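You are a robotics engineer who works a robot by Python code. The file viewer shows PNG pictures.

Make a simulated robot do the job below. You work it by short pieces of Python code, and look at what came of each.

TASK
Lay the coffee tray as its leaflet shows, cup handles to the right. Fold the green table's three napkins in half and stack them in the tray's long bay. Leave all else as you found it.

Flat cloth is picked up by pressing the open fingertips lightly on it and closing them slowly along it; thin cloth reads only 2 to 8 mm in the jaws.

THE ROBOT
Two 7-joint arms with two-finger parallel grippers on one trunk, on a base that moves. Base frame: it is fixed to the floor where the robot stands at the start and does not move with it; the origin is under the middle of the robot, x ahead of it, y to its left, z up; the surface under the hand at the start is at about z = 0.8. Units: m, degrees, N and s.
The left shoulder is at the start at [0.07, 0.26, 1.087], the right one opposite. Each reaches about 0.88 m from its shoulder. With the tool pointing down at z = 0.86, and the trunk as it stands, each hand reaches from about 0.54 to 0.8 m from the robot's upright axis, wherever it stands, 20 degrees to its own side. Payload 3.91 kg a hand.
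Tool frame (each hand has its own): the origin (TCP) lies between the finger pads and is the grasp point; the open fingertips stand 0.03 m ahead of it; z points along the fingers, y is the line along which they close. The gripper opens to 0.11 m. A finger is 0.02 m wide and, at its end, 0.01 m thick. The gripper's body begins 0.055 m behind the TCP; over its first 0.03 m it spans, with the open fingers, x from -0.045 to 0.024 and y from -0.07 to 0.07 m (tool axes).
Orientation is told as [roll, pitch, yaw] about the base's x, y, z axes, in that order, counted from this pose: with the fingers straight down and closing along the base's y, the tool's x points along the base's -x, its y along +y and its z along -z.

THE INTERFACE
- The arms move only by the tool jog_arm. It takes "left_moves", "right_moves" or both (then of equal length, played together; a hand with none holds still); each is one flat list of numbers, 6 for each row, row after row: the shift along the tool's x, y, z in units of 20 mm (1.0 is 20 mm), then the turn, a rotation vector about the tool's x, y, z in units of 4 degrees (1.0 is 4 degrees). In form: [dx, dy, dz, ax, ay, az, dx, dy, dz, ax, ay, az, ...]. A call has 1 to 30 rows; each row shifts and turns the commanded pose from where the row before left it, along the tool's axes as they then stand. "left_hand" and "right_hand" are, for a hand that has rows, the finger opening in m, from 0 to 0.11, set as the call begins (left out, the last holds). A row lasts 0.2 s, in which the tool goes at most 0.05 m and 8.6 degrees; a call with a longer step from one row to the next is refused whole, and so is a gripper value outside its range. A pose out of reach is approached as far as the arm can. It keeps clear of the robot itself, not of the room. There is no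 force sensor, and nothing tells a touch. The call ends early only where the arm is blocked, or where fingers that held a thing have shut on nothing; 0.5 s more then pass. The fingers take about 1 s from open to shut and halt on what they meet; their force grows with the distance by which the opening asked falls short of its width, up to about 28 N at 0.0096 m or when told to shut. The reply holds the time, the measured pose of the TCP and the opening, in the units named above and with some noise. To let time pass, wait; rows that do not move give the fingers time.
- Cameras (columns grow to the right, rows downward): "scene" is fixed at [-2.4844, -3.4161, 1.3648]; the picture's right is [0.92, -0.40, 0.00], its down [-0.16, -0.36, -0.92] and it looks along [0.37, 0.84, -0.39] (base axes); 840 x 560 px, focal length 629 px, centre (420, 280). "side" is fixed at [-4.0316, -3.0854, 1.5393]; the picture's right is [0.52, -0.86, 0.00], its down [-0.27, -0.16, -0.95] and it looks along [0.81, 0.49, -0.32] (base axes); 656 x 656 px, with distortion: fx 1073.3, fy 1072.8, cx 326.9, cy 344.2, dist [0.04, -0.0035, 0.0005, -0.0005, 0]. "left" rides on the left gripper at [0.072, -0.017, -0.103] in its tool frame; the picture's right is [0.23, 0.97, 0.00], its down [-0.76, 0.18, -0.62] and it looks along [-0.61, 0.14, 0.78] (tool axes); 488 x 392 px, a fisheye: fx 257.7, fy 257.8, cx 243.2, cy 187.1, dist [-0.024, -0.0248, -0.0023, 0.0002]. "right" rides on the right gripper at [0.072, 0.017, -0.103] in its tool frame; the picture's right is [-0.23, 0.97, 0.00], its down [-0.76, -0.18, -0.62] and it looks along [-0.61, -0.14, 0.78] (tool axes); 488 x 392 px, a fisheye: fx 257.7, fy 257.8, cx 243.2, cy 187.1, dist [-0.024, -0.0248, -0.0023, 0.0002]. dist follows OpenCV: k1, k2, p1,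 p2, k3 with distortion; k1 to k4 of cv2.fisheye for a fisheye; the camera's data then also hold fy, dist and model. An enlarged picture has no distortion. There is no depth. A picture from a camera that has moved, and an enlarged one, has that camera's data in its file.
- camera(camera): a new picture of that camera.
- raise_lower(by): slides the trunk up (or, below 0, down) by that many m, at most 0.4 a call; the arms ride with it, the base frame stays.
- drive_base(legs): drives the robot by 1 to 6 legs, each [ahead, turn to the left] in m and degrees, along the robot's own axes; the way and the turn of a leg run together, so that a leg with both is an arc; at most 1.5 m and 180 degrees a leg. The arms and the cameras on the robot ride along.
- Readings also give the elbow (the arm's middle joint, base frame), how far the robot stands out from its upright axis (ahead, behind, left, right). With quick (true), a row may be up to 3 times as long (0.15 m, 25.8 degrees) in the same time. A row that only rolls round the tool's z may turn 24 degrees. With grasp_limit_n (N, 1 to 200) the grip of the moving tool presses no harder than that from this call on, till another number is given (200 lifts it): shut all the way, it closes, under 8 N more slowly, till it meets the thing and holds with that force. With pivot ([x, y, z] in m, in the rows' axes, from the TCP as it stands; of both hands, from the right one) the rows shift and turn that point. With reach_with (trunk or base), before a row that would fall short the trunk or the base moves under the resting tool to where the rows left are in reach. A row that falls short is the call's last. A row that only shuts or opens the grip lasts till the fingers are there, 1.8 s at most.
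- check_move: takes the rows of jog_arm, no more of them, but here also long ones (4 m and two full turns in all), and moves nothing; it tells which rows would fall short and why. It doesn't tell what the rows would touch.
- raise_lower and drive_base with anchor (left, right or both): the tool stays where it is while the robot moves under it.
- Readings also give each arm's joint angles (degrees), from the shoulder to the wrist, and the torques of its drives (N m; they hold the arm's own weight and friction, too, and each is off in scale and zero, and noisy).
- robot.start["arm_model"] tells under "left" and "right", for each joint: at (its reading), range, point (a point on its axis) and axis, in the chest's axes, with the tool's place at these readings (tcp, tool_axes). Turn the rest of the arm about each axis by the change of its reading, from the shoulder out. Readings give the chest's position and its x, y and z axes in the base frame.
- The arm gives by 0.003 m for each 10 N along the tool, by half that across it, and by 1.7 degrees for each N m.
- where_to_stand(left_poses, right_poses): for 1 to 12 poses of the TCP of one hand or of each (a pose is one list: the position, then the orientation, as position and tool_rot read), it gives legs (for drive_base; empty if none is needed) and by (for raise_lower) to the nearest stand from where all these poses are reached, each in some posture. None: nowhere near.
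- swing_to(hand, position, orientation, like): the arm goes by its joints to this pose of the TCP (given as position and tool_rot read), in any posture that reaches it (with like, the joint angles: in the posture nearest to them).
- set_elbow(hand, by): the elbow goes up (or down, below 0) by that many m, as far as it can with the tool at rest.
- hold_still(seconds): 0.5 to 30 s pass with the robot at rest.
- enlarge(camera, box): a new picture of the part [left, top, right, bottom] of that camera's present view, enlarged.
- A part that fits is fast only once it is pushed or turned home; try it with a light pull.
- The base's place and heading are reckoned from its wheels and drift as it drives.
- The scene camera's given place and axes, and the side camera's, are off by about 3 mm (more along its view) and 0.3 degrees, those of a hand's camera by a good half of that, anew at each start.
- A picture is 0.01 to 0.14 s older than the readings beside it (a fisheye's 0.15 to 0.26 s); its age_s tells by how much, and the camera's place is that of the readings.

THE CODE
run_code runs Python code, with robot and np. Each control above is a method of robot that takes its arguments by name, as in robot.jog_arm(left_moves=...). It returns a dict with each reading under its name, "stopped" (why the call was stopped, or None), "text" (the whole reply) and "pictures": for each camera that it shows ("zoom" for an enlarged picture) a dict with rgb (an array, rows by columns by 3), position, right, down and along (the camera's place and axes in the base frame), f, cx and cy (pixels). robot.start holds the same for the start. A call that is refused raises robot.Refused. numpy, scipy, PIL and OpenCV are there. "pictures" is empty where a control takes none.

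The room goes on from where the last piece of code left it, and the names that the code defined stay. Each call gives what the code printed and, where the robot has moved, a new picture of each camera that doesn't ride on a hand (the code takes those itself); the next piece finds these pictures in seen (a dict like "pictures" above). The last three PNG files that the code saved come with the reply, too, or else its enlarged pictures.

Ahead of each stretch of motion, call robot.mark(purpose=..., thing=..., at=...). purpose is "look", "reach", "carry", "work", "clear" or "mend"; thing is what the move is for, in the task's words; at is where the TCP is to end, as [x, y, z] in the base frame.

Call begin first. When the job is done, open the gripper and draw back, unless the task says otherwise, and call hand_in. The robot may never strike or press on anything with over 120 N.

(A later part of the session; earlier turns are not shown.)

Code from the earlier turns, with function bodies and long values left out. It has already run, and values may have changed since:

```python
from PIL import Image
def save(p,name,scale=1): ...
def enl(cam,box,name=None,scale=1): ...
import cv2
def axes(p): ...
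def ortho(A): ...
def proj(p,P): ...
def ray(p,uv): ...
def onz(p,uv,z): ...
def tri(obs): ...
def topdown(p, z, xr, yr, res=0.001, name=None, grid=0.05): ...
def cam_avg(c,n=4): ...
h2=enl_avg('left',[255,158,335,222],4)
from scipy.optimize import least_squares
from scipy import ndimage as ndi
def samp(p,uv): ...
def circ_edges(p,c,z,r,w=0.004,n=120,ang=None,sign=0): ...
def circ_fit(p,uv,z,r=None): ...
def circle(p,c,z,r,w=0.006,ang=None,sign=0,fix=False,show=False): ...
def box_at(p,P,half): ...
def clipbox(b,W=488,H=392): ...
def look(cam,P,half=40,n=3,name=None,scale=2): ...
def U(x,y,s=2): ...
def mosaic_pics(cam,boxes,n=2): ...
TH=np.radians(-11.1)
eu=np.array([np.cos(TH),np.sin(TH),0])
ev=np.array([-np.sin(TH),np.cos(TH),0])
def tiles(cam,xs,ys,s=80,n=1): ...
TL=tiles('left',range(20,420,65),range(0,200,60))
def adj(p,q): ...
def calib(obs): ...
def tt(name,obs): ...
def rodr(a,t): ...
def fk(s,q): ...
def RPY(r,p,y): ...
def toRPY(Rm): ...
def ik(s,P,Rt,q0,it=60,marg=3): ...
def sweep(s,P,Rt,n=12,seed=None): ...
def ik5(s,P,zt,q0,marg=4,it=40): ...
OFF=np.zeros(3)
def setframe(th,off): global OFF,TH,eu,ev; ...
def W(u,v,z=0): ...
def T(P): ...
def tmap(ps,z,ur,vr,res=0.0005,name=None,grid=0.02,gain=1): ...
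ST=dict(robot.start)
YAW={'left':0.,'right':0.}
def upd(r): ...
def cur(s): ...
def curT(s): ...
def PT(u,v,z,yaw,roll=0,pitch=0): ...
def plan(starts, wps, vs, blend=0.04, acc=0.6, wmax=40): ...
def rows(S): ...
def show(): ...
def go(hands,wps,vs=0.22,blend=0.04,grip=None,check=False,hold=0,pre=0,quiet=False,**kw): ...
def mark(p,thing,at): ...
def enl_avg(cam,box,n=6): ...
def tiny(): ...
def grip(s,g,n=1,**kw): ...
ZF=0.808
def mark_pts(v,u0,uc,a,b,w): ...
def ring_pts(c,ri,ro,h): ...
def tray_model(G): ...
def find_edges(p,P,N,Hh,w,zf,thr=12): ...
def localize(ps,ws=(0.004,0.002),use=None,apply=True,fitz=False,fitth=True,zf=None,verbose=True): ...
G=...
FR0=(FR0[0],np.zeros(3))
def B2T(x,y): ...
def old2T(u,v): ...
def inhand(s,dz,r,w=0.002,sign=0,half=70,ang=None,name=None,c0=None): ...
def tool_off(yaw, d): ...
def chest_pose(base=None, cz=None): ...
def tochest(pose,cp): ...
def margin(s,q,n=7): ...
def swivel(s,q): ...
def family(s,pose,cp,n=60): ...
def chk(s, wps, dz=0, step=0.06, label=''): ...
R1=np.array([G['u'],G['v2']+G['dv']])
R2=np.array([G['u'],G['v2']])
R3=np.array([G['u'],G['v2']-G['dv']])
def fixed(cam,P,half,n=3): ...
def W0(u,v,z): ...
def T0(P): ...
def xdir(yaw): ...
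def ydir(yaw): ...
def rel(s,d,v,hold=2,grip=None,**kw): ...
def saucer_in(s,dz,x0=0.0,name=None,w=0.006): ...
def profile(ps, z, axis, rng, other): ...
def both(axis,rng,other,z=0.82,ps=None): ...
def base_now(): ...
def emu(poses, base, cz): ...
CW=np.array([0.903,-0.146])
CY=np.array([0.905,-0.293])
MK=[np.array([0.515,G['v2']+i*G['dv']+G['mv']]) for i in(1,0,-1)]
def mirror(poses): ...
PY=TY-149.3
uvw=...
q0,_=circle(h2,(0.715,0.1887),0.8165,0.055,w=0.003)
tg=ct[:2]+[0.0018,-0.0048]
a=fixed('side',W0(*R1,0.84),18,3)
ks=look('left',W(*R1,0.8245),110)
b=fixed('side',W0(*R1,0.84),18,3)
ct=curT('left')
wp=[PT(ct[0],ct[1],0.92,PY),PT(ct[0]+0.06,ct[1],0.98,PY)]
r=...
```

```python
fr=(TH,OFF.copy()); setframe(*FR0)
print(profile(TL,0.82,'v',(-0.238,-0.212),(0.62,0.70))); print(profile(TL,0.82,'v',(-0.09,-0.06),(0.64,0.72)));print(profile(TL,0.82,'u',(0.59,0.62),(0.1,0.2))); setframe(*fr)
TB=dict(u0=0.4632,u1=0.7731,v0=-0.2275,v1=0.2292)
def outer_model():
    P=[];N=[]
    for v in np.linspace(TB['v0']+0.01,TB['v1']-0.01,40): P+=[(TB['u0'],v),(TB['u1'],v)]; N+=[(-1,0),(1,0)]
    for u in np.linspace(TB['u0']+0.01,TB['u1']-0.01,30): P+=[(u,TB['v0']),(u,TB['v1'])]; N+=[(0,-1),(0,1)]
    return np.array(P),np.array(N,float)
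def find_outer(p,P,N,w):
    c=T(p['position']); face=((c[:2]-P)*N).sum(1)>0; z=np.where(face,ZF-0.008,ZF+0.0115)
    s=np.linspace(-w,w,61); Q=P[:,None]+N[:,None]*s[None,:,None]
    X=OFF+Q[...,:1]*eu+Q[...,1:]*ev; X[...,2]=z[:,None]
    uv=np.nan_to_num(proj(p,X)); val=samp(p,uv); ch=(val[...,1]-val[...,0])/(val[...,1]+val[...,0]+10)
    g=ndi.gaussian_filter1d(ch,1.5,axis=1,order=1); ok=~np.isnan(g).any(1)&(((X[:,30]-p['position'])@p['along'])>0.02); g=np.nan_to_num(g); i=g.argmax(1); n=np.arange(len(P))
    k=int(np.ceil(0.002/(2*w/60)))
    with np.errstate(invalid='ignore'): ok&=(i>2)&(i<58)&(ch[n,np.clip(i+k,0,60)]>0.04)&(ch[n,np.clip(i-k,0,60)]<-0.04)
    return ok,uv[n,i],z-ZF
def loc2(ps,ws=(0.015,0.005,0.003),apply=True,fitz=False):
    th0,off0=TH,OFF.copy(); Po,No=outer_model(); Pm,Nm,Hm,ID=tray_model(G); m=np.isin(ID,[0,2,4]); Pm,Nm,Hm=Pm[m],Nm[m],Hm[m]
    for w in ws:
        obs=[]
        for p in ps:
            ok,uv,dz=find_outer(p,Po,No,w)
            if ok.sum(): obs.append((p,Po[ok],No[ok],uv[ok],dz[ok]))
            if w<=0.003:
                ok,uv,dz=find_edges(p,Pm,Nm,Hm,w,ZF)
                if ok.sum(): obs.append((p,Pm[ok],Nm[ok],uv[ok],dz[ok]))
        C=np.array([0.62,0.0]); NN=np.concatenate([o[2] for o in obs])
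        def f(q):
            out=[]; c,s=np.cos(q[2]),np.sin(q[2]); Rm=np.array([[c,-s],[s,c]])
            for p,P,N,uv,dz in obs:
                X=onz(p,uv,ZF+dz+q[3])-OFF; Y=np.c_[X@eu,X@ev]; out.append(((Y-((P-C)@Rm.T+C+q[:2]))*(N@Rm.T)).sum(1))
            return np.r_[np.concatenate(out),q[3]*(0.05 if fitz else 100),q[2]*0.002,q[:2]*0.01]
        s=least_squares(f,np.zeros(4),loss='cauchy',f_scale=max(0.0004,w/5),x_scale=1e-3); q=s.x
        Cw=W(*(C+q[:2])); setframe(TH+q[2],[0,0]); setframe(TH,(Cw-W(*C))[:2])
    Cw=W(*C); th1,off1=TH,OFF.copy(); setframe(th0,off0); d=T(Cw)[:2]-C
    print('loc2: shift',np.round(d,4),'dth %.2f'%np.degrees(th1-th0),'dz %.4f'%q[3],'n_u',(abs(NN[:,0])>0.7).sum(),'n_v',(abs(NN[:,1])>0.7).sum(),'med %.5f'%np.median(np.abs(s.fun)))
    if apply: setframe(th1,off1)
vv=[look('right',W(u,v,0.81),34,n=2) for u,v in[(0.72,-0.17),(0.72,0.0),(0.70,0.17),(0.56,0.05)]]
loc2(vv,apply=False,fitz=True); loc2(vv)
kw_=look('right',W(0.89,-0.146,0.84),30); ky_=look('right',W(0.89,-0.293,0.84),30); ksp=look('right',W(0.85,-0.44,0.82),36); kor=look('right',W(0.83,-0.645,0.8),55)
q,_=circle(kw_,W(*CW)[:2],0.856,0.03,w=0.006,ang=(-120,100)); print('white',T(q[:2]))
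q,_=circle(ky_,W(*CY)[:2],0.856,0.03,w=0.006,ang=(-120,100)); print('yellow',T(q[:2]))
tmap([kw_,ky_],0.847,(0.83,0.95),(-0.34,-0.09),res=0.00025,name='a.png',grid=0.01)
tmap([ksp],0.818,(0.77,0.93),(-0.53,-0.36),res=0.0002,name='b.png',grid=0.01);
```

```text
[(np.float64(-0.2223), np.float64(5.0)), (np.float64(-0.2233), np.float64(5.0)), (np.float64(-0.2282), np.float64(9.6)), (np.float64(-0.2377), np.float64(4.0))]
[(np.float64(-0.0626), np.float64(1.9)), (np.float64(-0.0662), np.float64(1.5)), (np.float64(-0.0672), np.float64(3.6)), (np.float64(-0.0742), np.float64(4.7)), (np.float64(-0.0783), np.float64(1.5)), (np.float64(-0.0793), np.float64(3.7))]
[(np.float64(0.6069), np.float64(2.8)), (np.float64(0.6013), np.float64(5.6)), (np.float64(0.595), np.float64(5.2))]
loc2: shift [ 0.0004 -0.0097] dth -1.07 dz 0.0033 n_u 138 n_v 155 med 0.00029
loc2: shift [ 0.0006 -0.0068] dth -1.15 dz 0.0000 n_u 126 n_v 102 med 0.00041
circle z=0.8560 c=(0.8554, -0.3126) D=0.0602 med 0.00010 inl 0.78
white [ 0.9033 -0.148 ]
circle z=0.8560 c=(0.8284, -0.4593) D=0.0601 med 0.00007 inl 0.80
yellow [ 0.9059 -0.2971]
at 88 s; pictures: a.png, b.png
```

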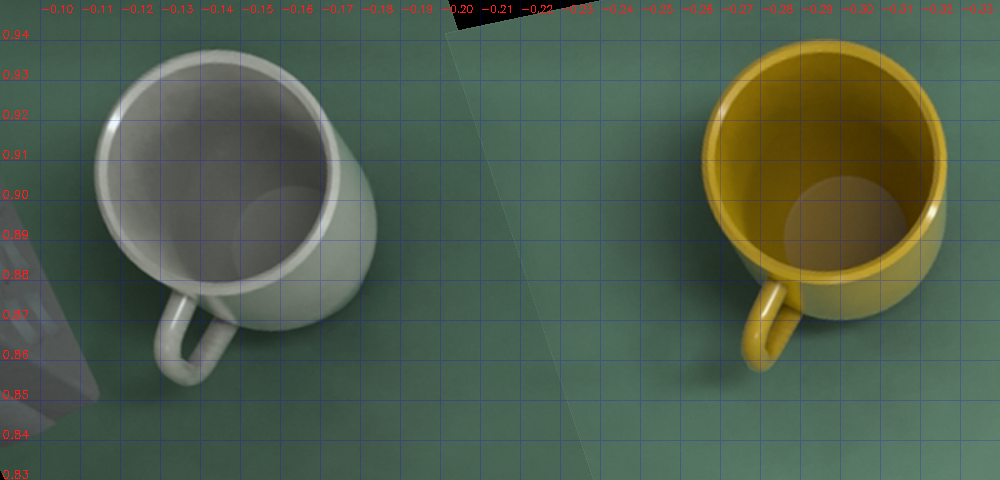

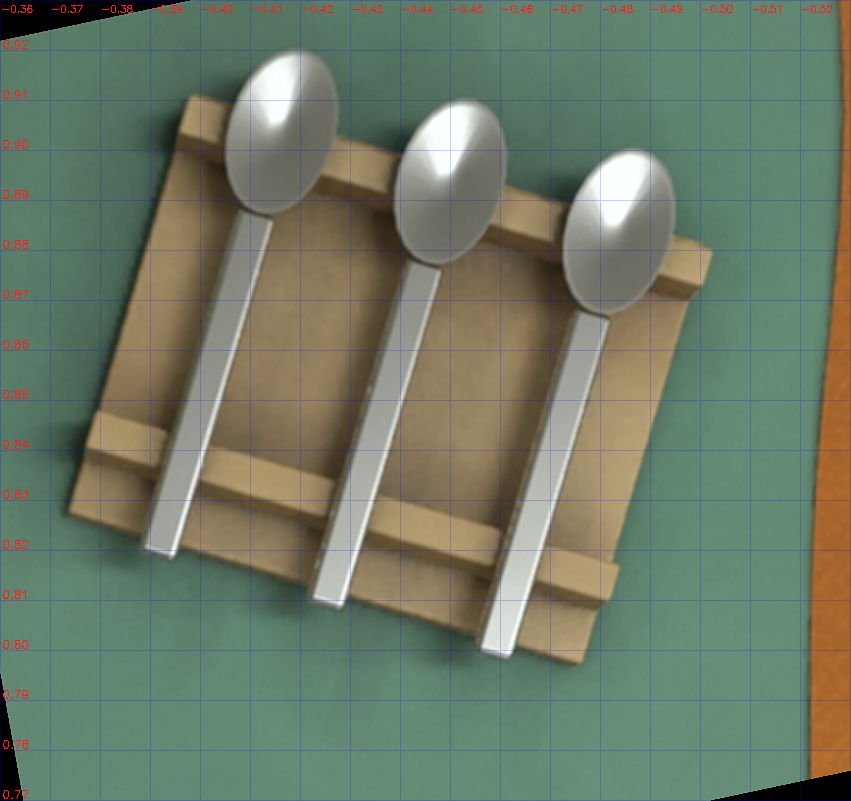

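```python
CW=np.array([0.9033,-0.148]); CY=np.array([0.9059,-0.2971])
cp=chest_pose(); qa=np.array(ST['right_joint angles'])
for tgt in (PT(0.76,-0.25,1.06,10),PT(0.82,-0.19,1.0,5)):
    F=family('right',tgt,cp,80); F=F[(F[:,2]<90)&(F[:,0]>30)&(F[:,0]<56)]
    for row in F[np.unique(np.linspace(0,len(F)-1,3).astype(int))]:
        qb=row[1:8]; print(np.round(row).astype(int))
        tr=[]
        for t in np.linspace(0,1,9):
            p_,R_,pts,_=fk('right',qa+(qb-qa)*t); tr.append(np.r_[T(cp[0]+cp[1]@p_),np.degrees(np.arccos(-R_[2,2]))])
        tr=np.array(tr); print('   u',np.round(tr[:,0],2),'v',np.round(tr[:,1],2),'z',np.round(tr[:,2],2),'tilt',np.round(tr[:,3]))
# by rows through the shoulder's gimbal instead
for via in ([PT(0.66,-0.52,1.05,24),PT(0.64,-0.55,0.95,20),PT(0.75,-0.35,0.95,10)],[PT(0.70,-0.45,0.97,20),PT(0.76,-0.3,0.96,10)],[PT(0.72,-0.35,0.96,20)],[PT(0.70,-0.6,0.97,20),PT(0.76,-0.4,0.96,10)]):
    chk('right',via+[PT(*CW,0.92,0),PT(*CW,0.856,0),PT(*CW,0.98,0),PT(*R3,0.93,112),PT(*R3,0.87,112),PT(*R2,0.95,112),PT(*MK[0],0.95,180)])
```

```text
[  52  115   48 -130  116  -64    6  168   17]
   u [0.78 0.77 0.74 0.73 0.72 0.71 0.71 0.72 0.76] v [-0.34 -0.44 -0.48 -0.46 -0.4  -0.33 -0.27 -0.24 -0.25] z [1.26 1.24 1.18 1.11 1.06 1.03 1.02 1.03 1.06] tilt [ 0.  7. 15. 23. 29. 31. 27. 16.  0.]
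[  53  113   49 -128  116  -66    5  168   18]
   u [0.78 0.77 0.74 0.73 0.72 0.71 0.71 0.72 0.76] v [-0.34 -0.44 -0.48 -0.47 -0.41 -0.34 -0.27 -0.24 -0.25] z [1.26 1.24 1.19 1.12 1.06 1.03 1.02 1.03 1.06] tilt [ 0.  7. 14. 22. 28. 30. 26. 16.  0.]
[  55  112   50 -125  115  -68    5  167   16]
   u [0.78 0.77 0.74 0.73 0.72 0.71 0.71 0.73 0.76] v [-0.34 -0.44 -0.48 -0.47 -0.41 -0.34 -0.28 -0.25 -0.25] z [1.26 1.24 1.19 1.12 1.06 1.03 1.02 1.03 1.06] tilt [ 0.  7. 14. 21. 27. 29. 26. 16.  0.]
[  37  109   33 -141   96  -48   11  171    6]
   u [0.78 0.77 0.76 0.75 0.74 0.73 0.73 0.75 0.82] v [-0.34 -0.44 -0.48 -0.45 -0.37 -0.28 -0.21 -0.18 -0.19] z [1.26 1.23 1.15 1.07 1.   0.96 0.95 0.95 1.  ] tilt [ 0. 10. 20. 29. 36. 38. 33. 20.  0.]
[  47  103   37 -128   95  -59    8  167   19]
   u [0.78 0.78 0.76 0.75 0.75 0.74 0.75 0.77 0.82] v [-0.34 -0.44 -0.49 -0.47 -0.4  -0.32 -0.24 -0.2  -0.19] z [1.26 1.23 1.17 1.08 1.01 0.97 0.95 0.96 1.  ] tilt [ 0.  9. 17. 25. 31. 33. 29. 18.  0.]
[  56   97   40 -116   93  -68    4  163   16]
   u [0.78 0.78 0.77 0.76 0.75 0.75 0.76 0.78 0.82] v [-0.34 -0.44 -0.49 -0.48 -0.43 -0.35 -0.27 -0.22 -0.19] z [1.26 1.24 1.18 1.1  1.03 0.98 0.96 0.97 1.  ] tilt [ 0.  8. 15. 22. 27. 29. 26. 16.  0.]
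 dz 0 rows of wps [1, 2, 3, 4, 5, 6, 8, 9, 10, 12] : every row is in reach
 dz 0 rows of wps [1, 2, 3, 4, 5, 7, 8, 9, 11] : right hand would fall short: row 3, 4, 5, 6, 7, 8, 9, 10, 11 (row 3: joint 1, 2 at its end (1 is at the shoulder); short by 0.182 m and 9.0 degrees; another posture of the arm reaches the last pose; with reach_with the robot looks for a place from which the rows are in reach)
 dz 0 rows of wps [1, 2, 3, 4, 6, 7, 8, 10] : right hand would fall short: row 2, 3, 4, 5, 6, 7, 8, 9, 10 (row 2: joint 1, 2 at its end (1 is at the shoulder); short by 0.194 m and 14.0 degrees; another posture of the arm reaches the last pose; with reach_with the robot looks for a place from which the rows are in reach)
 dz 0 rows of wps [1, 2, 3, 4, 5, 7, 8, 9, 11] : every row is in reach
at 88 s; pictures: scene, side
```

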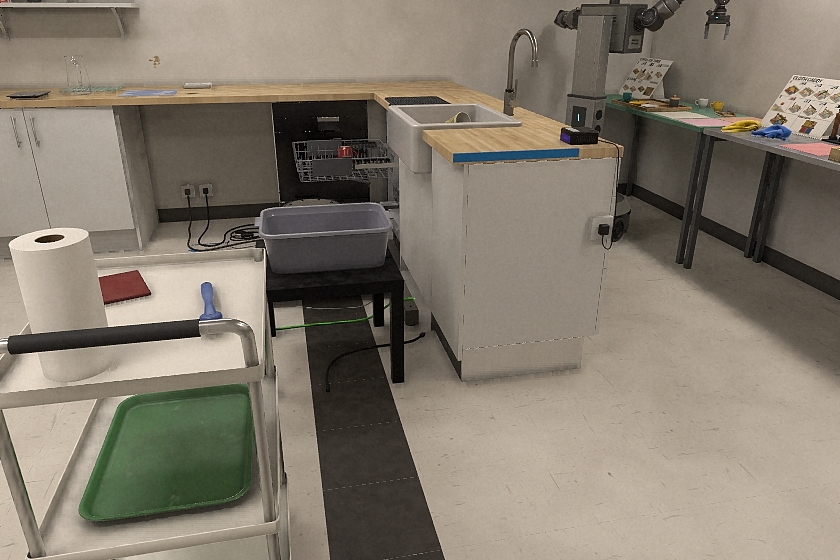

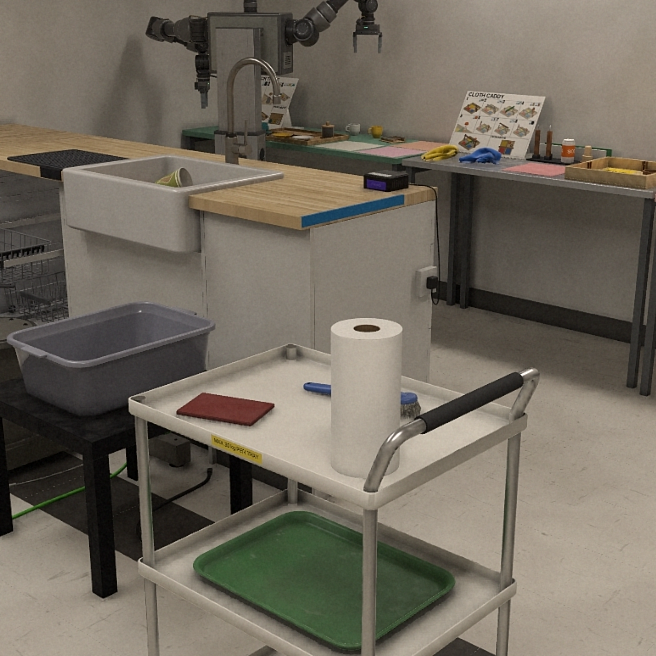

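```python
tp=PT(0.83,-0.19,1.02,8)
r=robot.swing_to(hand='right',position=[float(x) for x in tp[:3]],orientation=[0.,0.,float(tp[5])],like=[98.,38.,-118.,92.,-66.,6.,162.]); YAW['right']=tp[5]; upd(r); show()
wp=[PT(*CW,0.94,0),PT(*CW,0.905,0)]
r=go('right',wp+[PT(*CW,0.856,0)],check=True)
if 'every row' in r['text']:
    go('right',wp,vs=[0.2,0.1],blend=0.025,hold=2,grip=0.085)
    kc=look('right',W(*CW,0.85),80)
    for z in(0.856,0.858): q,_=circle(kc,W(*CW)[:2],z,0.027,w=0.002); print('white cup',T(q[:2]))
    tmap([kc],0.847,(CW[0]-0.07,CW[0]+0.05),(CW[1]-0.06,CW[1]+0.06),res=0.00025,name='b.png',grid=0.01);
```

```text
left T [   0.3311    0.355     0.98     -0.1       0.2    -229.1618] gap 0.08 q [93.3, 61.5, -118.0, 136.6, -70.8, -17.0, -92.4]
right T [ 0.8296 -0.19    1.0202  0.1    -0.1     7.8382] gap 0.1101 q [98.5, 40.0, -114.8, 91.9, -70.3, 5.9, 158.8]
t 92.7 base [0.1585, -0.142, 13.9] chest z 1.3284 stopped None
7 rows: every row is in reach
left T [   0.3312    0.3553    0.9798   -0.1       0.2    -229.1618] gap 0.08 q [93.2, 61.5, -118.0, 136.6, -70.8, -17.0, -92.4]
right T [ 0.9038 -0.1476  0.9049 -0.2     0.      0.3382] gap 0.0851 q [83.1, 23.1, -117.6, 51.5, -61.8, 12.9, 148.0]
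t 94.4 base [0.1585, -0.142, 13.9] chest z 1.3284 stopped None
circle z=0.8560 c=(0.8560, -0.3124) D=0.0545 med 0.00013 inl 0.57
white cup [ 0.9039 -0.1476]
circle z=0.8580 c=(0.8565, -0.3126) D=0.0566 med 0.00029 inl 0.76
white cup [ 0.9044 -0.1478]
at 94 s; pictures: scene, side, b.png
```

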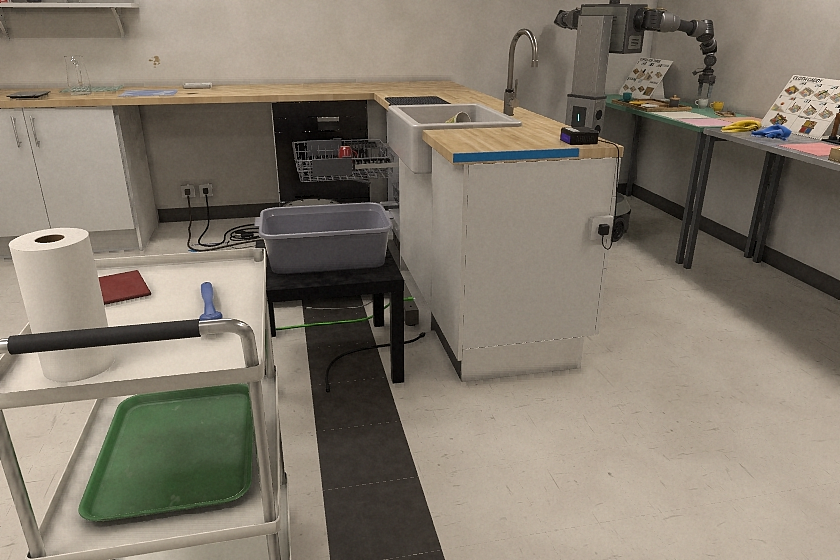

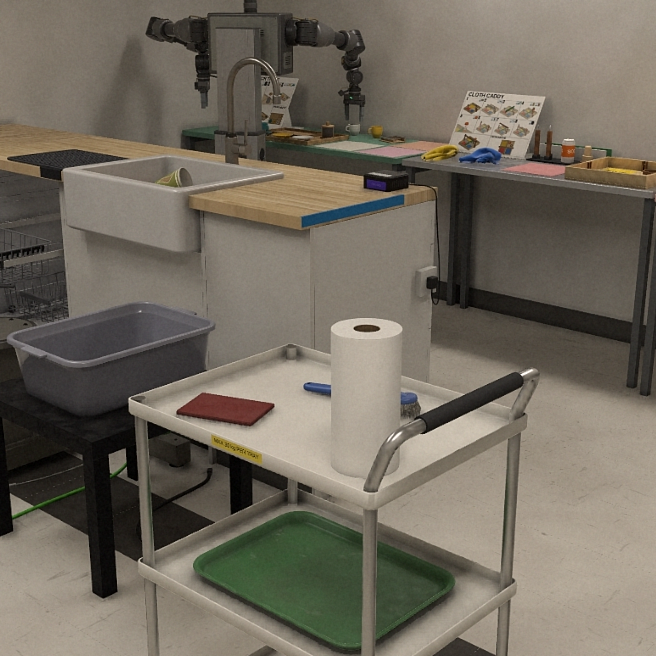

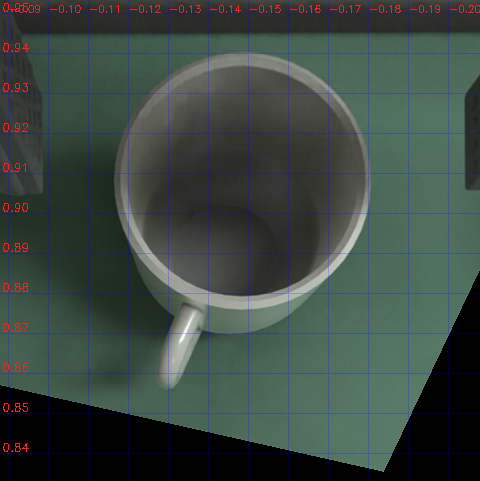

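```python
def cup_in(s,zpick):
    c=cur(s); dz=0.8565-zpick; k=look(s,c[:3]+[0,0,dz],70,n=2); a0=c[5]
    q,uv=circle(k,c[:2],c[2]+dz,0.03,w=0.0025,ang=(a0-70,a0+70),fix=True); return T(q[:2]),k
CW=np.array([0.904,-0.1477])
go('right',[PT(*CW,0.856,0)],vs=0.09,quiet=True); zpick=cur('right')[2]; print(curT('right'))
grip('right',0.0,grasp_limit_n=15)
PY=111.5
wp=[PT(*CW,0.93,0),PT(0.79,-0.14,0.98,35),PT(0.62,-0.133,0.975,90),PT(*R3,0.935,PY),PT(*R3,0.89,PY)]
r=go('right',wp,check=True)
if 'every row' in r['text'] and ST['right_finger_gap']>0.05:
    mark('carry','white cup',W(*R3,0.8695))
    go('right',wp,vs=[0.14,0.24,0.24,0.2,0.1],blend=[0.04,0.06,0.05,0.025,0],hold=2)
    cc,kk=cup_in('right',zpick)
    ks=look('right',W(*R3,0.8245),110)
    for z in(0.8245,0.8265): qs_,_=circle(ks,W(*R3)[:2],z,0.055,w=0.006); print('saucer',T(qs_[:2]),'cup',cc)
    a=fixed('side',W0(*R3,0.84),18,3)
    Image.fromarray(np.hstack([a['rgb'][84:572,100:556],ks['rgb'],kk['rgb']]).astype(np.uint8)).save('a.png')
```

```text
[ 0.9036 -0.1475  0.8551 -0.2     0.1    -0.0618]
gap [0.0582] t 97.5 None
20 rows: every row is in reach
left T [   0.331     0.3554    0.9798   -0.1       0.2    -229.1618] gap 0.08 q [93.0, 61.5, -118.1, 136.4, -70.6, -17.2, -92.6]
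right T [  0.5361  -0.1287   0.8898   0.1      0.2    111.6382] gap 0.0582 q [78.0, 17.3, -121.3, 127.6, -68.2, -29.9, 111.2]
t 102.0 base [0.1585, -0.142, 13.9] chest z 1.3302 stopped None
Traceback (most recent call last):
  File "code62", line 14, in <module>
    cc,kk=cup_in('right',zpick)
          ~~~~~~^^^^^^^^^^^^^^^
  File "code62", line 4, in cup_in
    q,uv=circle(k,c[:2],c[2]+dz,0.03,w=0.0025,ang=(a0-70,a0+70),fix=True); return T(q[:2]),k
         ~~~~~~^^^^^^^^^^^^^^^^^^^^^^^^^^^^^^^^^^^^^^^^^^^^^^^^^^^^^^^^^^
  File "code7", line 28, in circle
    q,e,fr=circ_fit(p,uv,z,r0 if fix else None); c=q[:2]; r=q[2]
           ~~~~~~~~^^^^^^^^^^^^^^^^^^^^^^^^^^^^
  File "code7", line 22, in circ_fit
    s=least_squares(lambda q:np.hypot(*(P-q[:2]).T)-r,[*c0],loss='cauchy',f_scale=0.0004); q=np.r_[s.x,r]
ValueError: Initial guess is outside of provided bounds
at 102 s; pictures: scene, side, 762_zoom.png, 763_zoom.png
```

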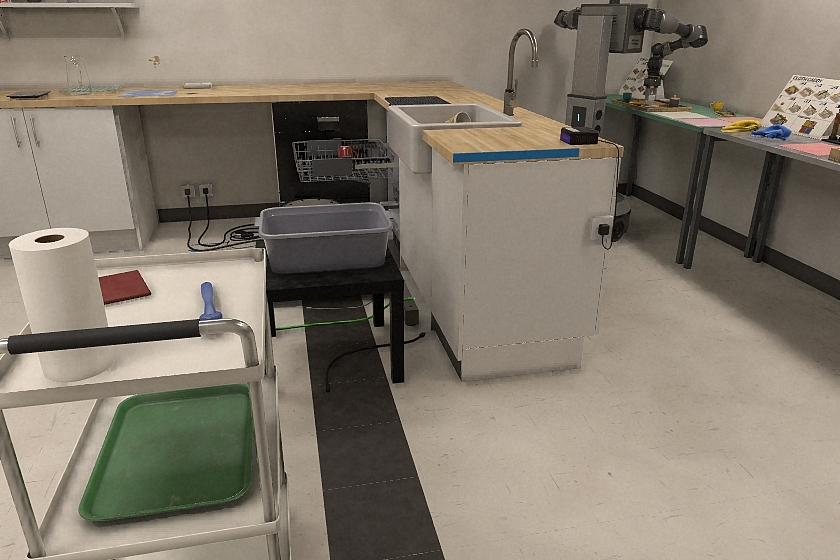

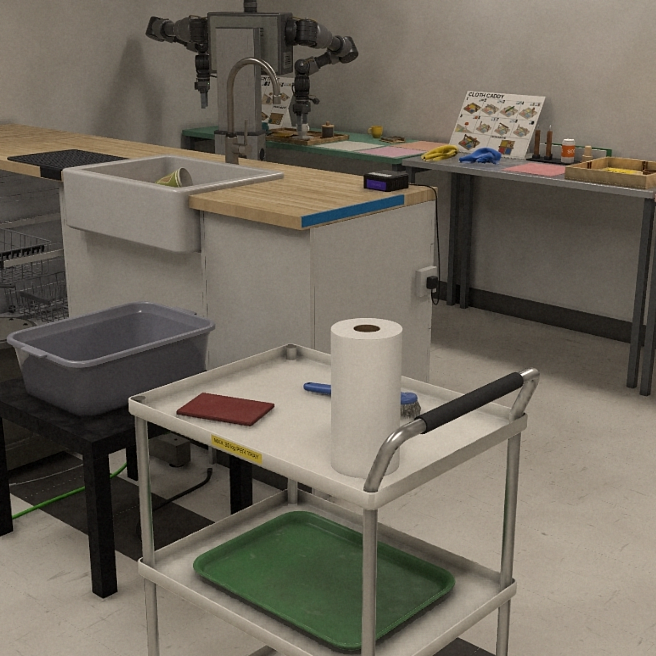

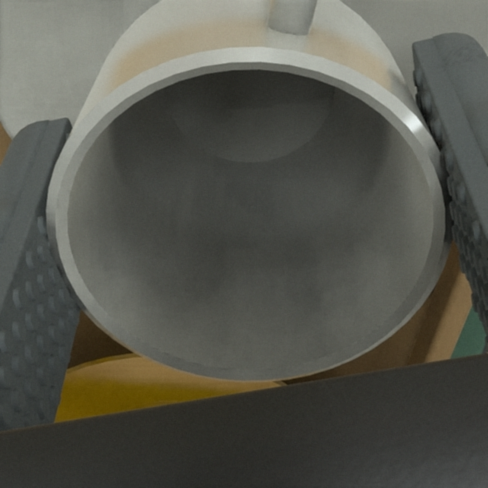

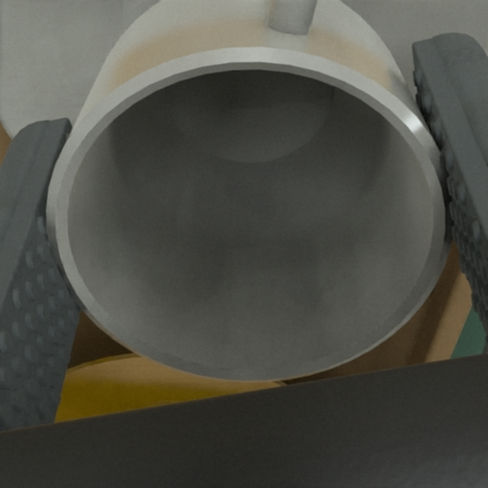

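```python
def circ_fit(p,uv,z,r=None,c0=None,r0=0.04):
    P=onz(p,uv,z)[:,:2]; c0=P.mean(0) if c0 is None else np.asarray(c0)[:2]
    if r is None:
        s=least_squares(lambda q:np.hypot(*(P-q[:2]).T)-q[2],[*c0,r0],loss='cauchy',f_scale=0.0004); q=s.x
    else:
        s=least_squares(lambda q:np.hypot(*(P-q[:2]).T)-r,[*c0],loss='cauchy',f_scale=0.0004); q=np.r_[s.x,r]
    return q,np.median(np.abs(s.fun)),np.mean(np.abs(s.fun)<0.0006)
def circle(p,c,z,r,w=0.006,ang=None,sign=0,fix=False,show=False):
    r0=r
    for ww in (w,w*0.5,min(w,0.002)):
        uv=circ_edges(p,c,z,r,ww,ang=ang,sign=sign)
        q,e,fr=circ_fit(p,uv,z,r0 if fix else None,c,r); c=q[:2]; r=q[2]
    print('circle z=%.4f c=(%.4f, %.4f) D=%.4f med %.5f inl %.2f'%(z,q[0],q[1],2*q[2],e,fr))
    return q,uv
cc,kk=cup_in('right',zpick)
ks=look('right',W(*R3,0.8245),110)
for z in(0.8245,0.8265): qs_,_=circle(ks,W(*R3)[:2],z,0.055,w=0.006); print('saucer',T(qs_[:2]),'cup',cc,'tcp',curT('right')[:2])
a=fixed('side',W0(*R3,0.84),18,3)
Image.fromarray(np.hstack([a['rgb'][84:572,100:556],ks['rgb']]).astype(np.uint8)).save('a.png')
```

```text
circle z=0.8912 c=(0.4981, -0.2223) D=0.0600 med 0.00012 inl 0.97
circle z=0.8245 c=(0.5012, -0.2252) D=0.1111 med 0.00011 inl 0.70
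saucer [ 0.5388 -0.1325] cup [ 0.5352 -0.1304] tcp [ 0.5361 -0.1287]
circle z=0.8265 c=(0.5011, -0.2260) D=0.1097 med 0.00012 inl 0.70
saucer [ 0.5389 -0.1334] cup [ 0.5352 -0.1304] tcp [ 0.5361 -0.1287]
at 102 s; pictures: a.png
```

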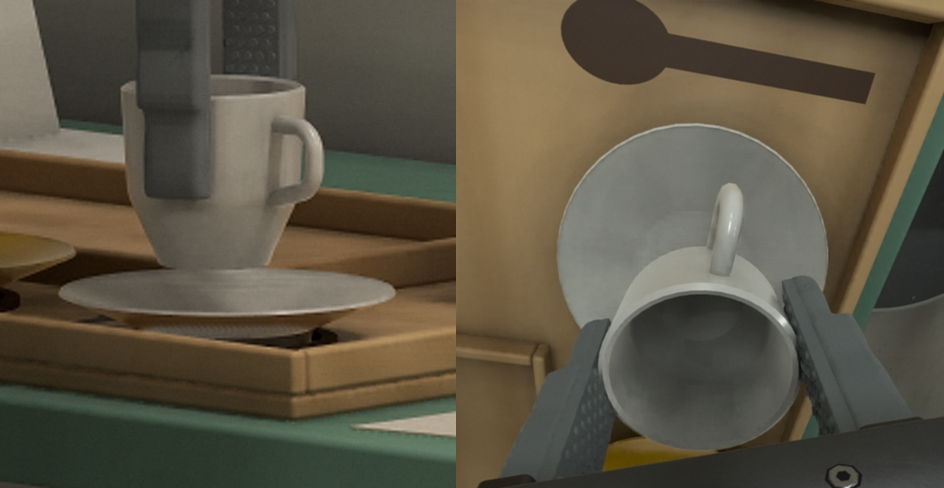

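```python
ct=curT('right'); tg=ct[:2]+[0.0035,-0.0028]
go('right',[PT(*tg,0.879,PY),PT(*tg,zpick+0.0134,PY)],vs=[0.05,0.025],blend=0.004,hold=1,quiet=True); print(curT('right'))
a=fixed('side',W0(*R3,0.84),18,3)
mark('clear','white cup',W(*tg,0.93))
grip('right',0.085)
YY=-10
wp=[PT(*tg,0.925,PY),PT(0.62,-0.24,0.955,75),PT(CY[0]-0.02,CY[1],0.945,YY+3),PT(*CY,0.925,YY),PT(*CY,0.905,YY)]
r=go('right',wp+[PT(*CY,0.856,YY)],check=True)
if 'every row' in r['text']:
    mark('reach','yellow cup',W(*CY,0.856))
    go('right',wp,vs=[0.14,0.24,0.24,0.15,0.1],blend=[0.015,0.08,0.02,0.01,0],hold=2)
    b=fixed('side',W0(*R3,0.84),18,3)
    Image.fromarray(np.hstack([a['rgb'][134:472,130:530],b['rgb'][134:472,130:530]]).astype(np.uint8)).save('a.png')
    kc=look('right',W(*CY,0.85),80)
    q,_=circle(kc,W(*CY)[:2],0.857,0.03,w=0.002,ang=(-110,70)); print('yellow cup',T(q[:2]))
    tmap([kc],0.847,(CY[0]-0.07,CY[0]+0.05),(CY[1]-0.06,CY[1]+0.06),res=0.00025,name='b.png',grid=0.01);
    ksp2=look('right',W(0.85,-0.44,0.82),50)
```

```text
[  0.5397  -0.1318   0.869    0.       0.1    111.5382]
gap [0.0851] t 104.0 None
22 rows: every row is in reach
left T [   0.3311    0.355     0.98     -0.1       0.2    -229.1618] gap 0.08 q [92.8, 61.4, -118.1, 136.3, -70.5, -17.4, -92.7]
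right T [ 0.9048 -0.2987  0.9037  0.2     0.     -9.9618] gap 0.0851 q [82.8, 42.7, -115.8, 62.9, -59.8, 8.7, 148.8]
t 108.5 base [0.1585, -0.142, 13.9] chest z 1.3312 stopped None
circle z=0.8570 c=(0.8300, -0.4591) D=0.0568 med 0.00022 inl 0.99
yellow cup [ 0.9075 -0.2966]
at 109 s; pictures: scene, side, a.png, b.png
```

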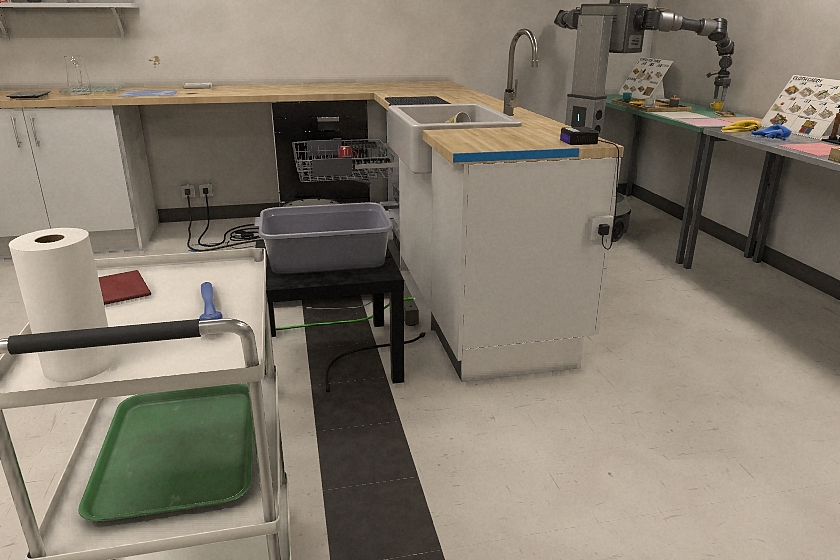

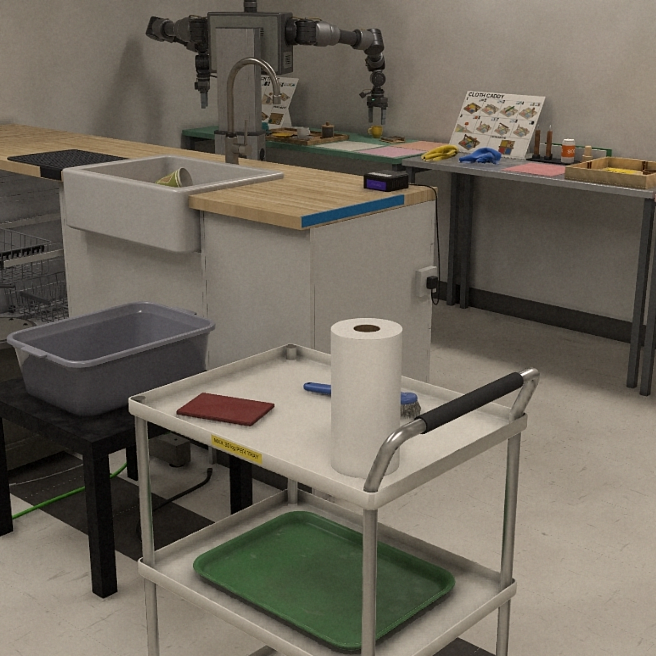

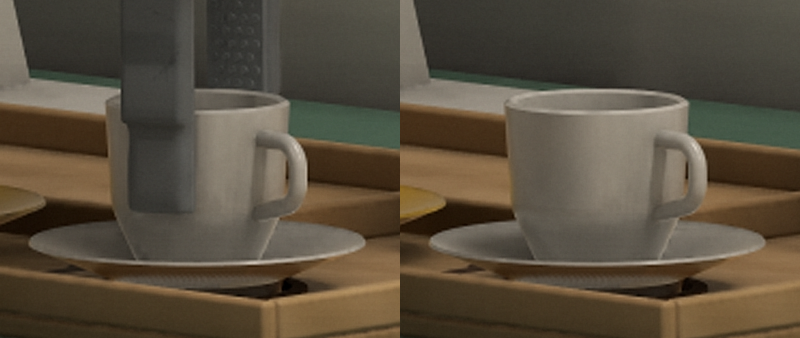

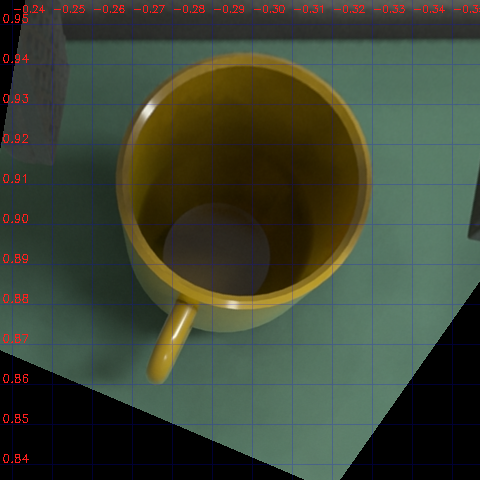

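```python
CY=np.array([0.9062,-0.2965])
go('right',[PT(*CY,0.856,YY)],vs=0.09,quiet=True); zpick=cur('right')[2]; print(curT('right'))
grip('right',0.0,grasp_limit_n=15)
PY=YY+114.6; tg=R2+[0.003,-0.002]
wp=[PT(*CY,0.93,YY),PT(0.79,-0.19,0.98,25),PT(0.62,-0.03,0.975,85),PT(*tg,0.935,PY),PT(*tg,0.89,PY)]
r=go('right',wp,check=True)
if 'every row' in r['text'] and ST['right_finger_gap']>0.05:
    mark('carry','yellow cup',W(*R2,0.8695))
    go('right',wp,vs=[0.14,0.24,0.24,0.2,0.1],blend=[0.04,0.06,0.05,0.025,0],hold=2)
    cc,kk=cup_in('right',zpick)
    ks=look('right',W(*R2,0.8245),110)
    qs_,_=circle(ks,W(*R2)[:2],0.826,0.055,w=0.007); sc_=T(qs_[:2]); print('saucer',sc_,'cup',cc)
    a=fixed('side',W0(*R2,0.84),18,3)
    Image.fromarray(np.hstack([a['rgb'][84:572,100:556],ks['rgb']]).astype(np.uint8)).save('a.png')
```

```text
[  0.9065  -0.2959   0.8561   0.2      0.1    -10.1618]
gap [0.0592] t 111.4 None
20 rows: every row is in reach
left T [   0.331     0.3555    0.9797   -0.1       0.2    -229.1618] gap 0.08 q [92.9, 61.4, -118.1, 136.4, -70.5, -17.3, -92.7]
right T [  0.5388   0.0149   0.8887  -0.2      0.3    104.3382] gap 0.0592 q [82.1, -1.3, -119.8, 104.9, -63.4, -15.0, 115.6]
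t 115.9 base [0.1585, -0.142, 13.9] chest z 1.3308 stopped None
circle z=0.8891 c=(0.5292, -0.0807) D=0.0600 med 0.00010 inl 0.92
circle z=0.8260 c=(0.5286, -0.0830) D=0.1106 med 0.00025 inl 0.72
saucer [0.5375 0.0123] cup [0.5376 0.0146]
at 116 s; pictures: scene, side, a.png
```

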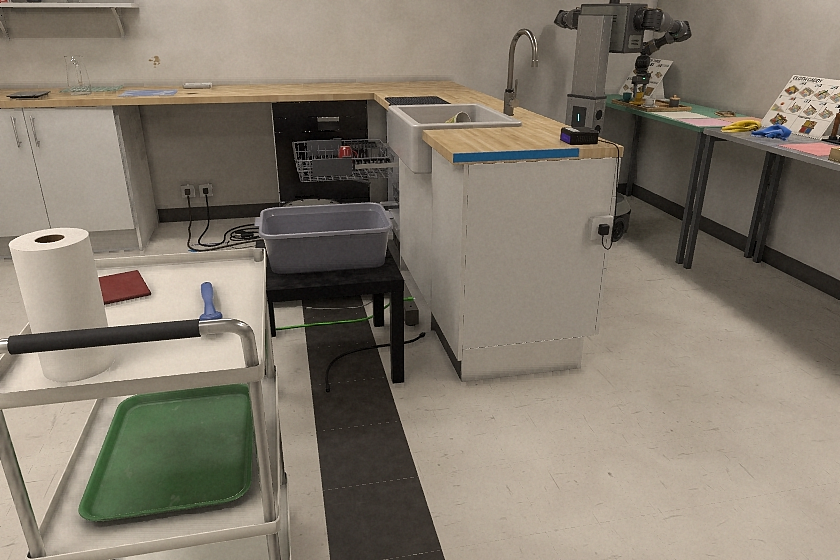

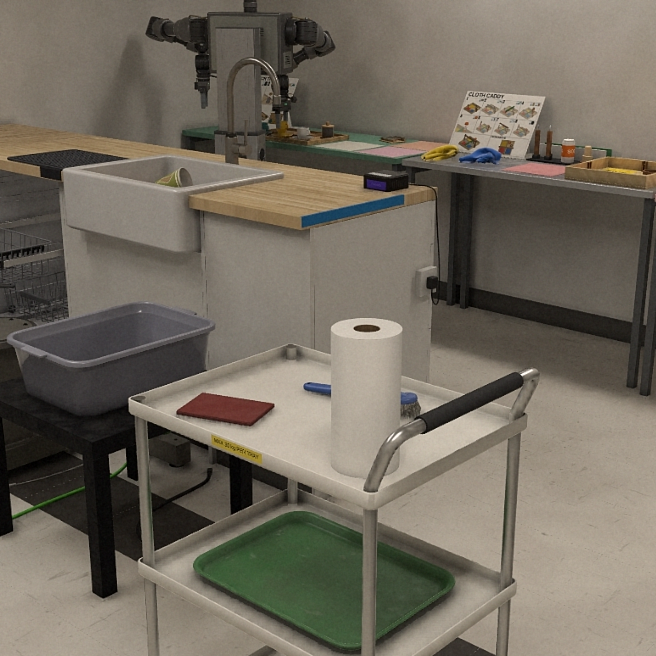

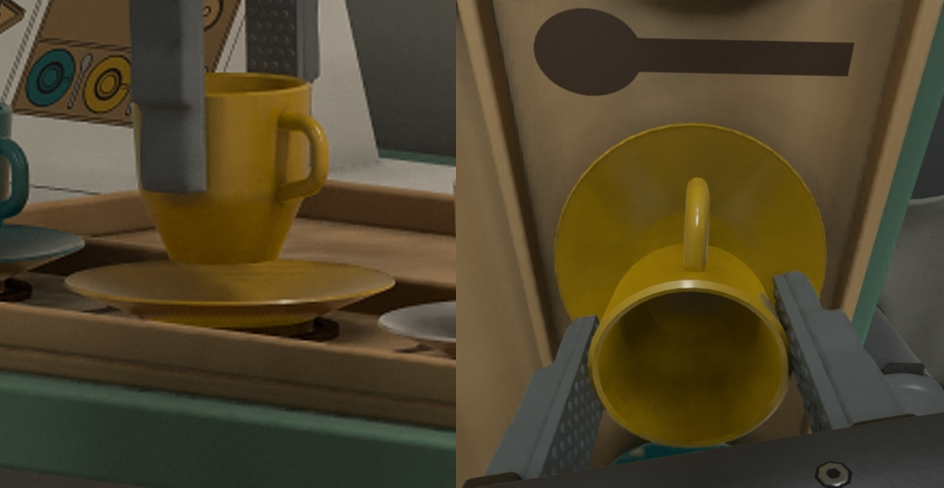

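```python
ct=curT('right'); tg=ct[:2]+[0.0004,-0.0025]
go('right',[PT(*tg,0.879,PY),PT(*tg,zpick+0.0134,PY)],vs=[0.05,0.025],blend=0.004,hold=1,quiet=True); print(curT('right'))
mark('clear','yellow cup',W(*tg,0.93))
grip('right',0.085)
SD=-16.3; sd_=np.array([np.cos(np.radians(SD)),np.sin(np.radians(SD))])
ENDS=[np.array([0.8195,-0.392]),np.array([0.8095,-0.4255]),np.array([0.7995,-0.459])]
GO=0.018; sp=ENDS[0]+sd_*GO; SYW=180+SD
go('right',[PT(*tg,0.915,PY)],vs=0.14,check=True)
wp=[PT(*tg,0.93,PY),PT(0.62,-0.09,0.96,120),PT(0.78,-0.33,0.95,158),PT(*sp,0.90,SYW),PT(*sp,0.866,SYW)]
r=go('right',wp+[PT(*sp,0.8447,SYW)],check=True)
if 'every row' in r['text']:
    mark('reach','spoon',W(*sp,0.8447))
    S=plan([cur('right')],wp,[0.14,0.24,0.24,0.2,0.1],[0.015,0.06,0.05,0.02,0]); S=np.r_[S,S[-1:],S[-1:]]
    k=int(np.argmax(S[:,2]>0.935))+1
    def play(s,S,grip=None,**kw):
        a={s+'_moves':rows(S)}
        if grip is not None: a[s+'_hand']=float(grip)
        r=robot.jog_arm(**a,**kw); YAW[s]=S[-1,5]; upd(r)
        if r['stopped']: print('STOPPED',r['stopped'])
        return r
    # the jaws close to the spoon's width on the last leg
    go('right',wp[:4],vs=[0.14,0.24,0.24,0.2],blend=[0.015,0.06,0.05,0],quiet=True)
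    go('right',wp[4:],vs=0.06,hold=2,grip=0.022)
    a=fixed('side',W0(*R2,0.84),18,3); b=fixed('side',W0(*sp,0.825),14,3)
    Image.fromarray(np.hstack([a['rgb'][84:572,130:530],b['rgb'][84:572]]).astype(np.uint8)).save('a.png')
    k1=look('right',W(*(sp+sd_*0.03),0.818),90)
    tmap([k1,ksp],0.819,(0.80,0.93),(-0.45,-0.36),res=0.00016,name='b.png',grid=0.01);
```

```text
[  0.5396   0.0121   0.8697   0.1     -0.3    104.7382]
gap [0.0851] t 117.8 None
3 rows: every row is in reach
17 rows: every row is in reach
left T [   0.3311    0.355     0.9799   -0.1       0.2    -229.1618] gap 0.08 q [92.9, 61.5, -118.1, 136.4, -70.6, -17.3, -92.7]
right T [  0.8374  -0.3967   0.8663   0.2     -0.4    163.6382] gap 0.0502 q [81.8, 57.3, -123.0, 79.1, -50.3, 2.9, -24.5]
t 123.0 base [0.1585, -0.142, 13.9] chest z 1.3305 stopped None
at 124 s; pictures: scene, side, a.png, b.png
```

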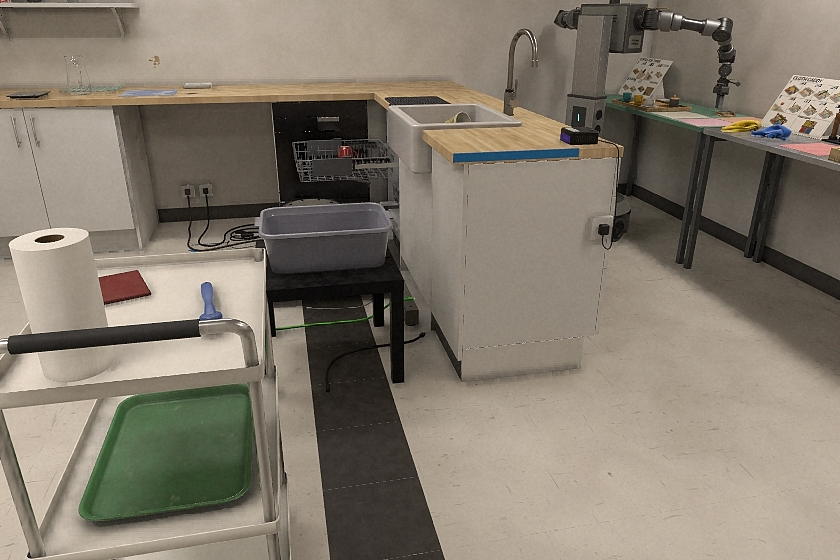

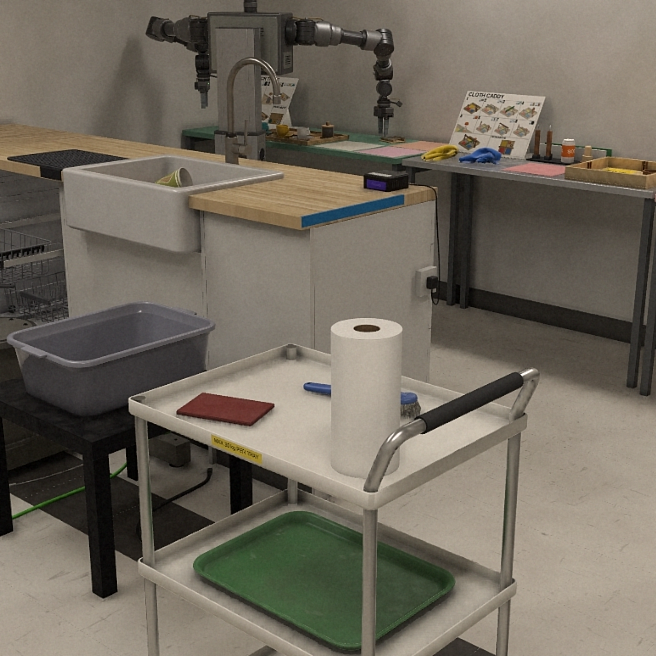

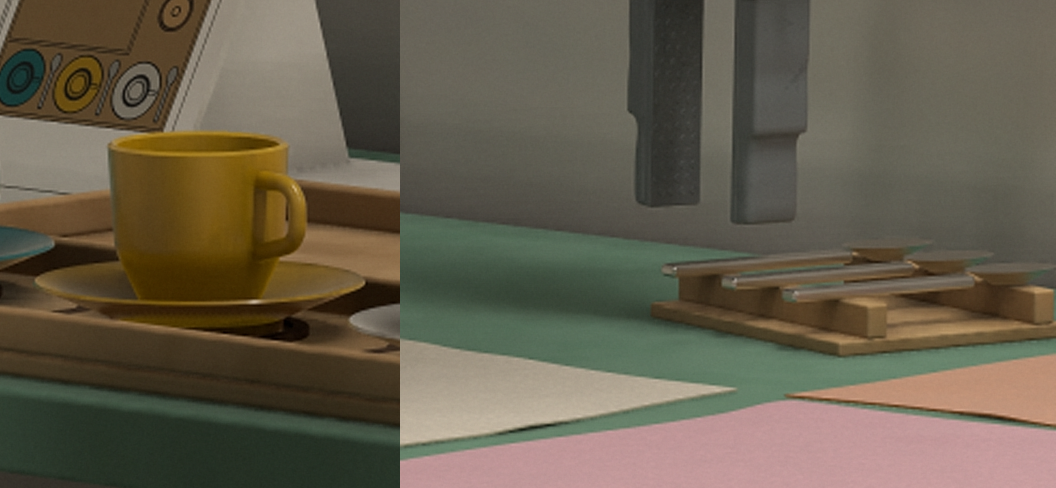

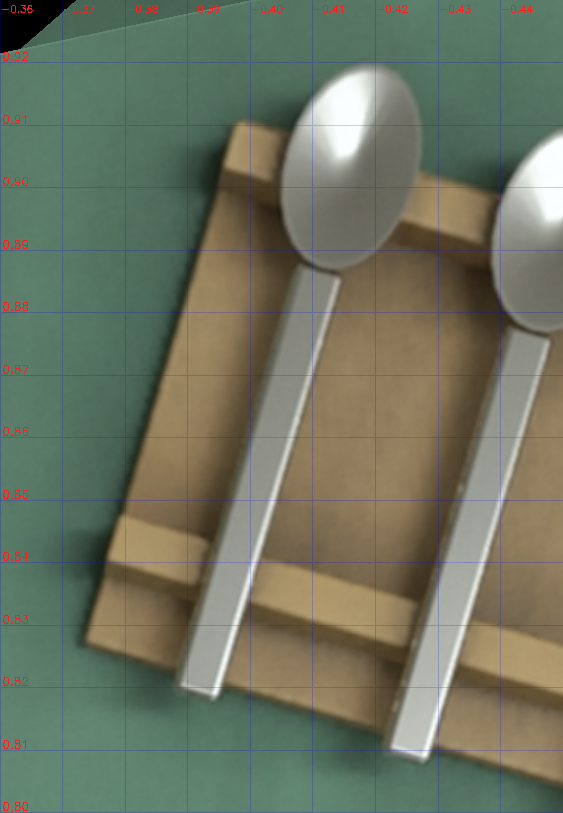

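```python
def spoon_fit(k,end,dirdeg,z,name=None,s0=0.028,s1=0.064,w=0.008):
    d=np.array([np.cos(np.radians(dirdeg)),np.sin(np.radians(dirdeg))]); n=np.array([-d[1],d[0]])
    ss=np.arange(-0.02,0.125,0.0001); tt=np.arange(0.02,-0.02,-0.0001)
    Q=end+ss[None,:,None]*d+tt[:,None,None]*n; X=OFF+Q[...,:1]*eu+Q[...,1:]*ev; X[...,2]=z
    uv=proj(k,X).astype(np.float32); im=cv2.remap(k['rgb'].astype(np.float32),uv[...,0],uv[...,1],cv2.INTER_LINEAR)
    im=np.clip(im*1.3,0,255).astype(np.uint8).copy(); ov=im.copy()
    for s in np.arange(-0.02,0.125,0.01): cv2.line(ov,(int(round((s+0.02)/0.0001)),0),(int(round((s+0.02)/0.0001)),400),(0,0,255),1); cv2.putText(im,'%d'%round(s*1000),(int((s+0.02)/0.0001)+2,14),0,0.5,(255,0,0),1)
    for t in(-0.01,-0.005,0,0.005,0.01): cv2.line(ov,(0,int(round((0.02-t)/0.0001))),(1450,int(round((0.02-t)/0.0001))),(255,0,0) if t==0 else (0,0,255),1)
    im=cv2.addWeighted(im,0.7,ov,0.3,0)
    if name: Image.fromarray(im).save(name)
    return im
upd(robot.hold_still(seconds=0.5)); print(curT('right'),ST['right_finger_gap'])
k1=look('right',W(*(sp+sd_*0.035),0.818),80)
spoon_fit(k1,ENDS[0],SD,0.8195,'a.png')
b=fixed('side',W0(*sp,0.825),14,4); save(b,'b.png',1.5); print(b['f'],(W0(*sp,0.82)-b['position'])@b['along'])
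c=cur('right'); print('tips in picture',proj(k1,c[:3]+RPY(*c[3:])@[0.01,0.011,0.03]))
```

```text
[  0.8374  -0.3964   0.8656   0.2     -0.4    163.6382] 0.0224
16313.7 5.347651879520677
tips in picture [317.6824 410.0591]
at 125 s; pictures: scene, side, a.png, b.png
```

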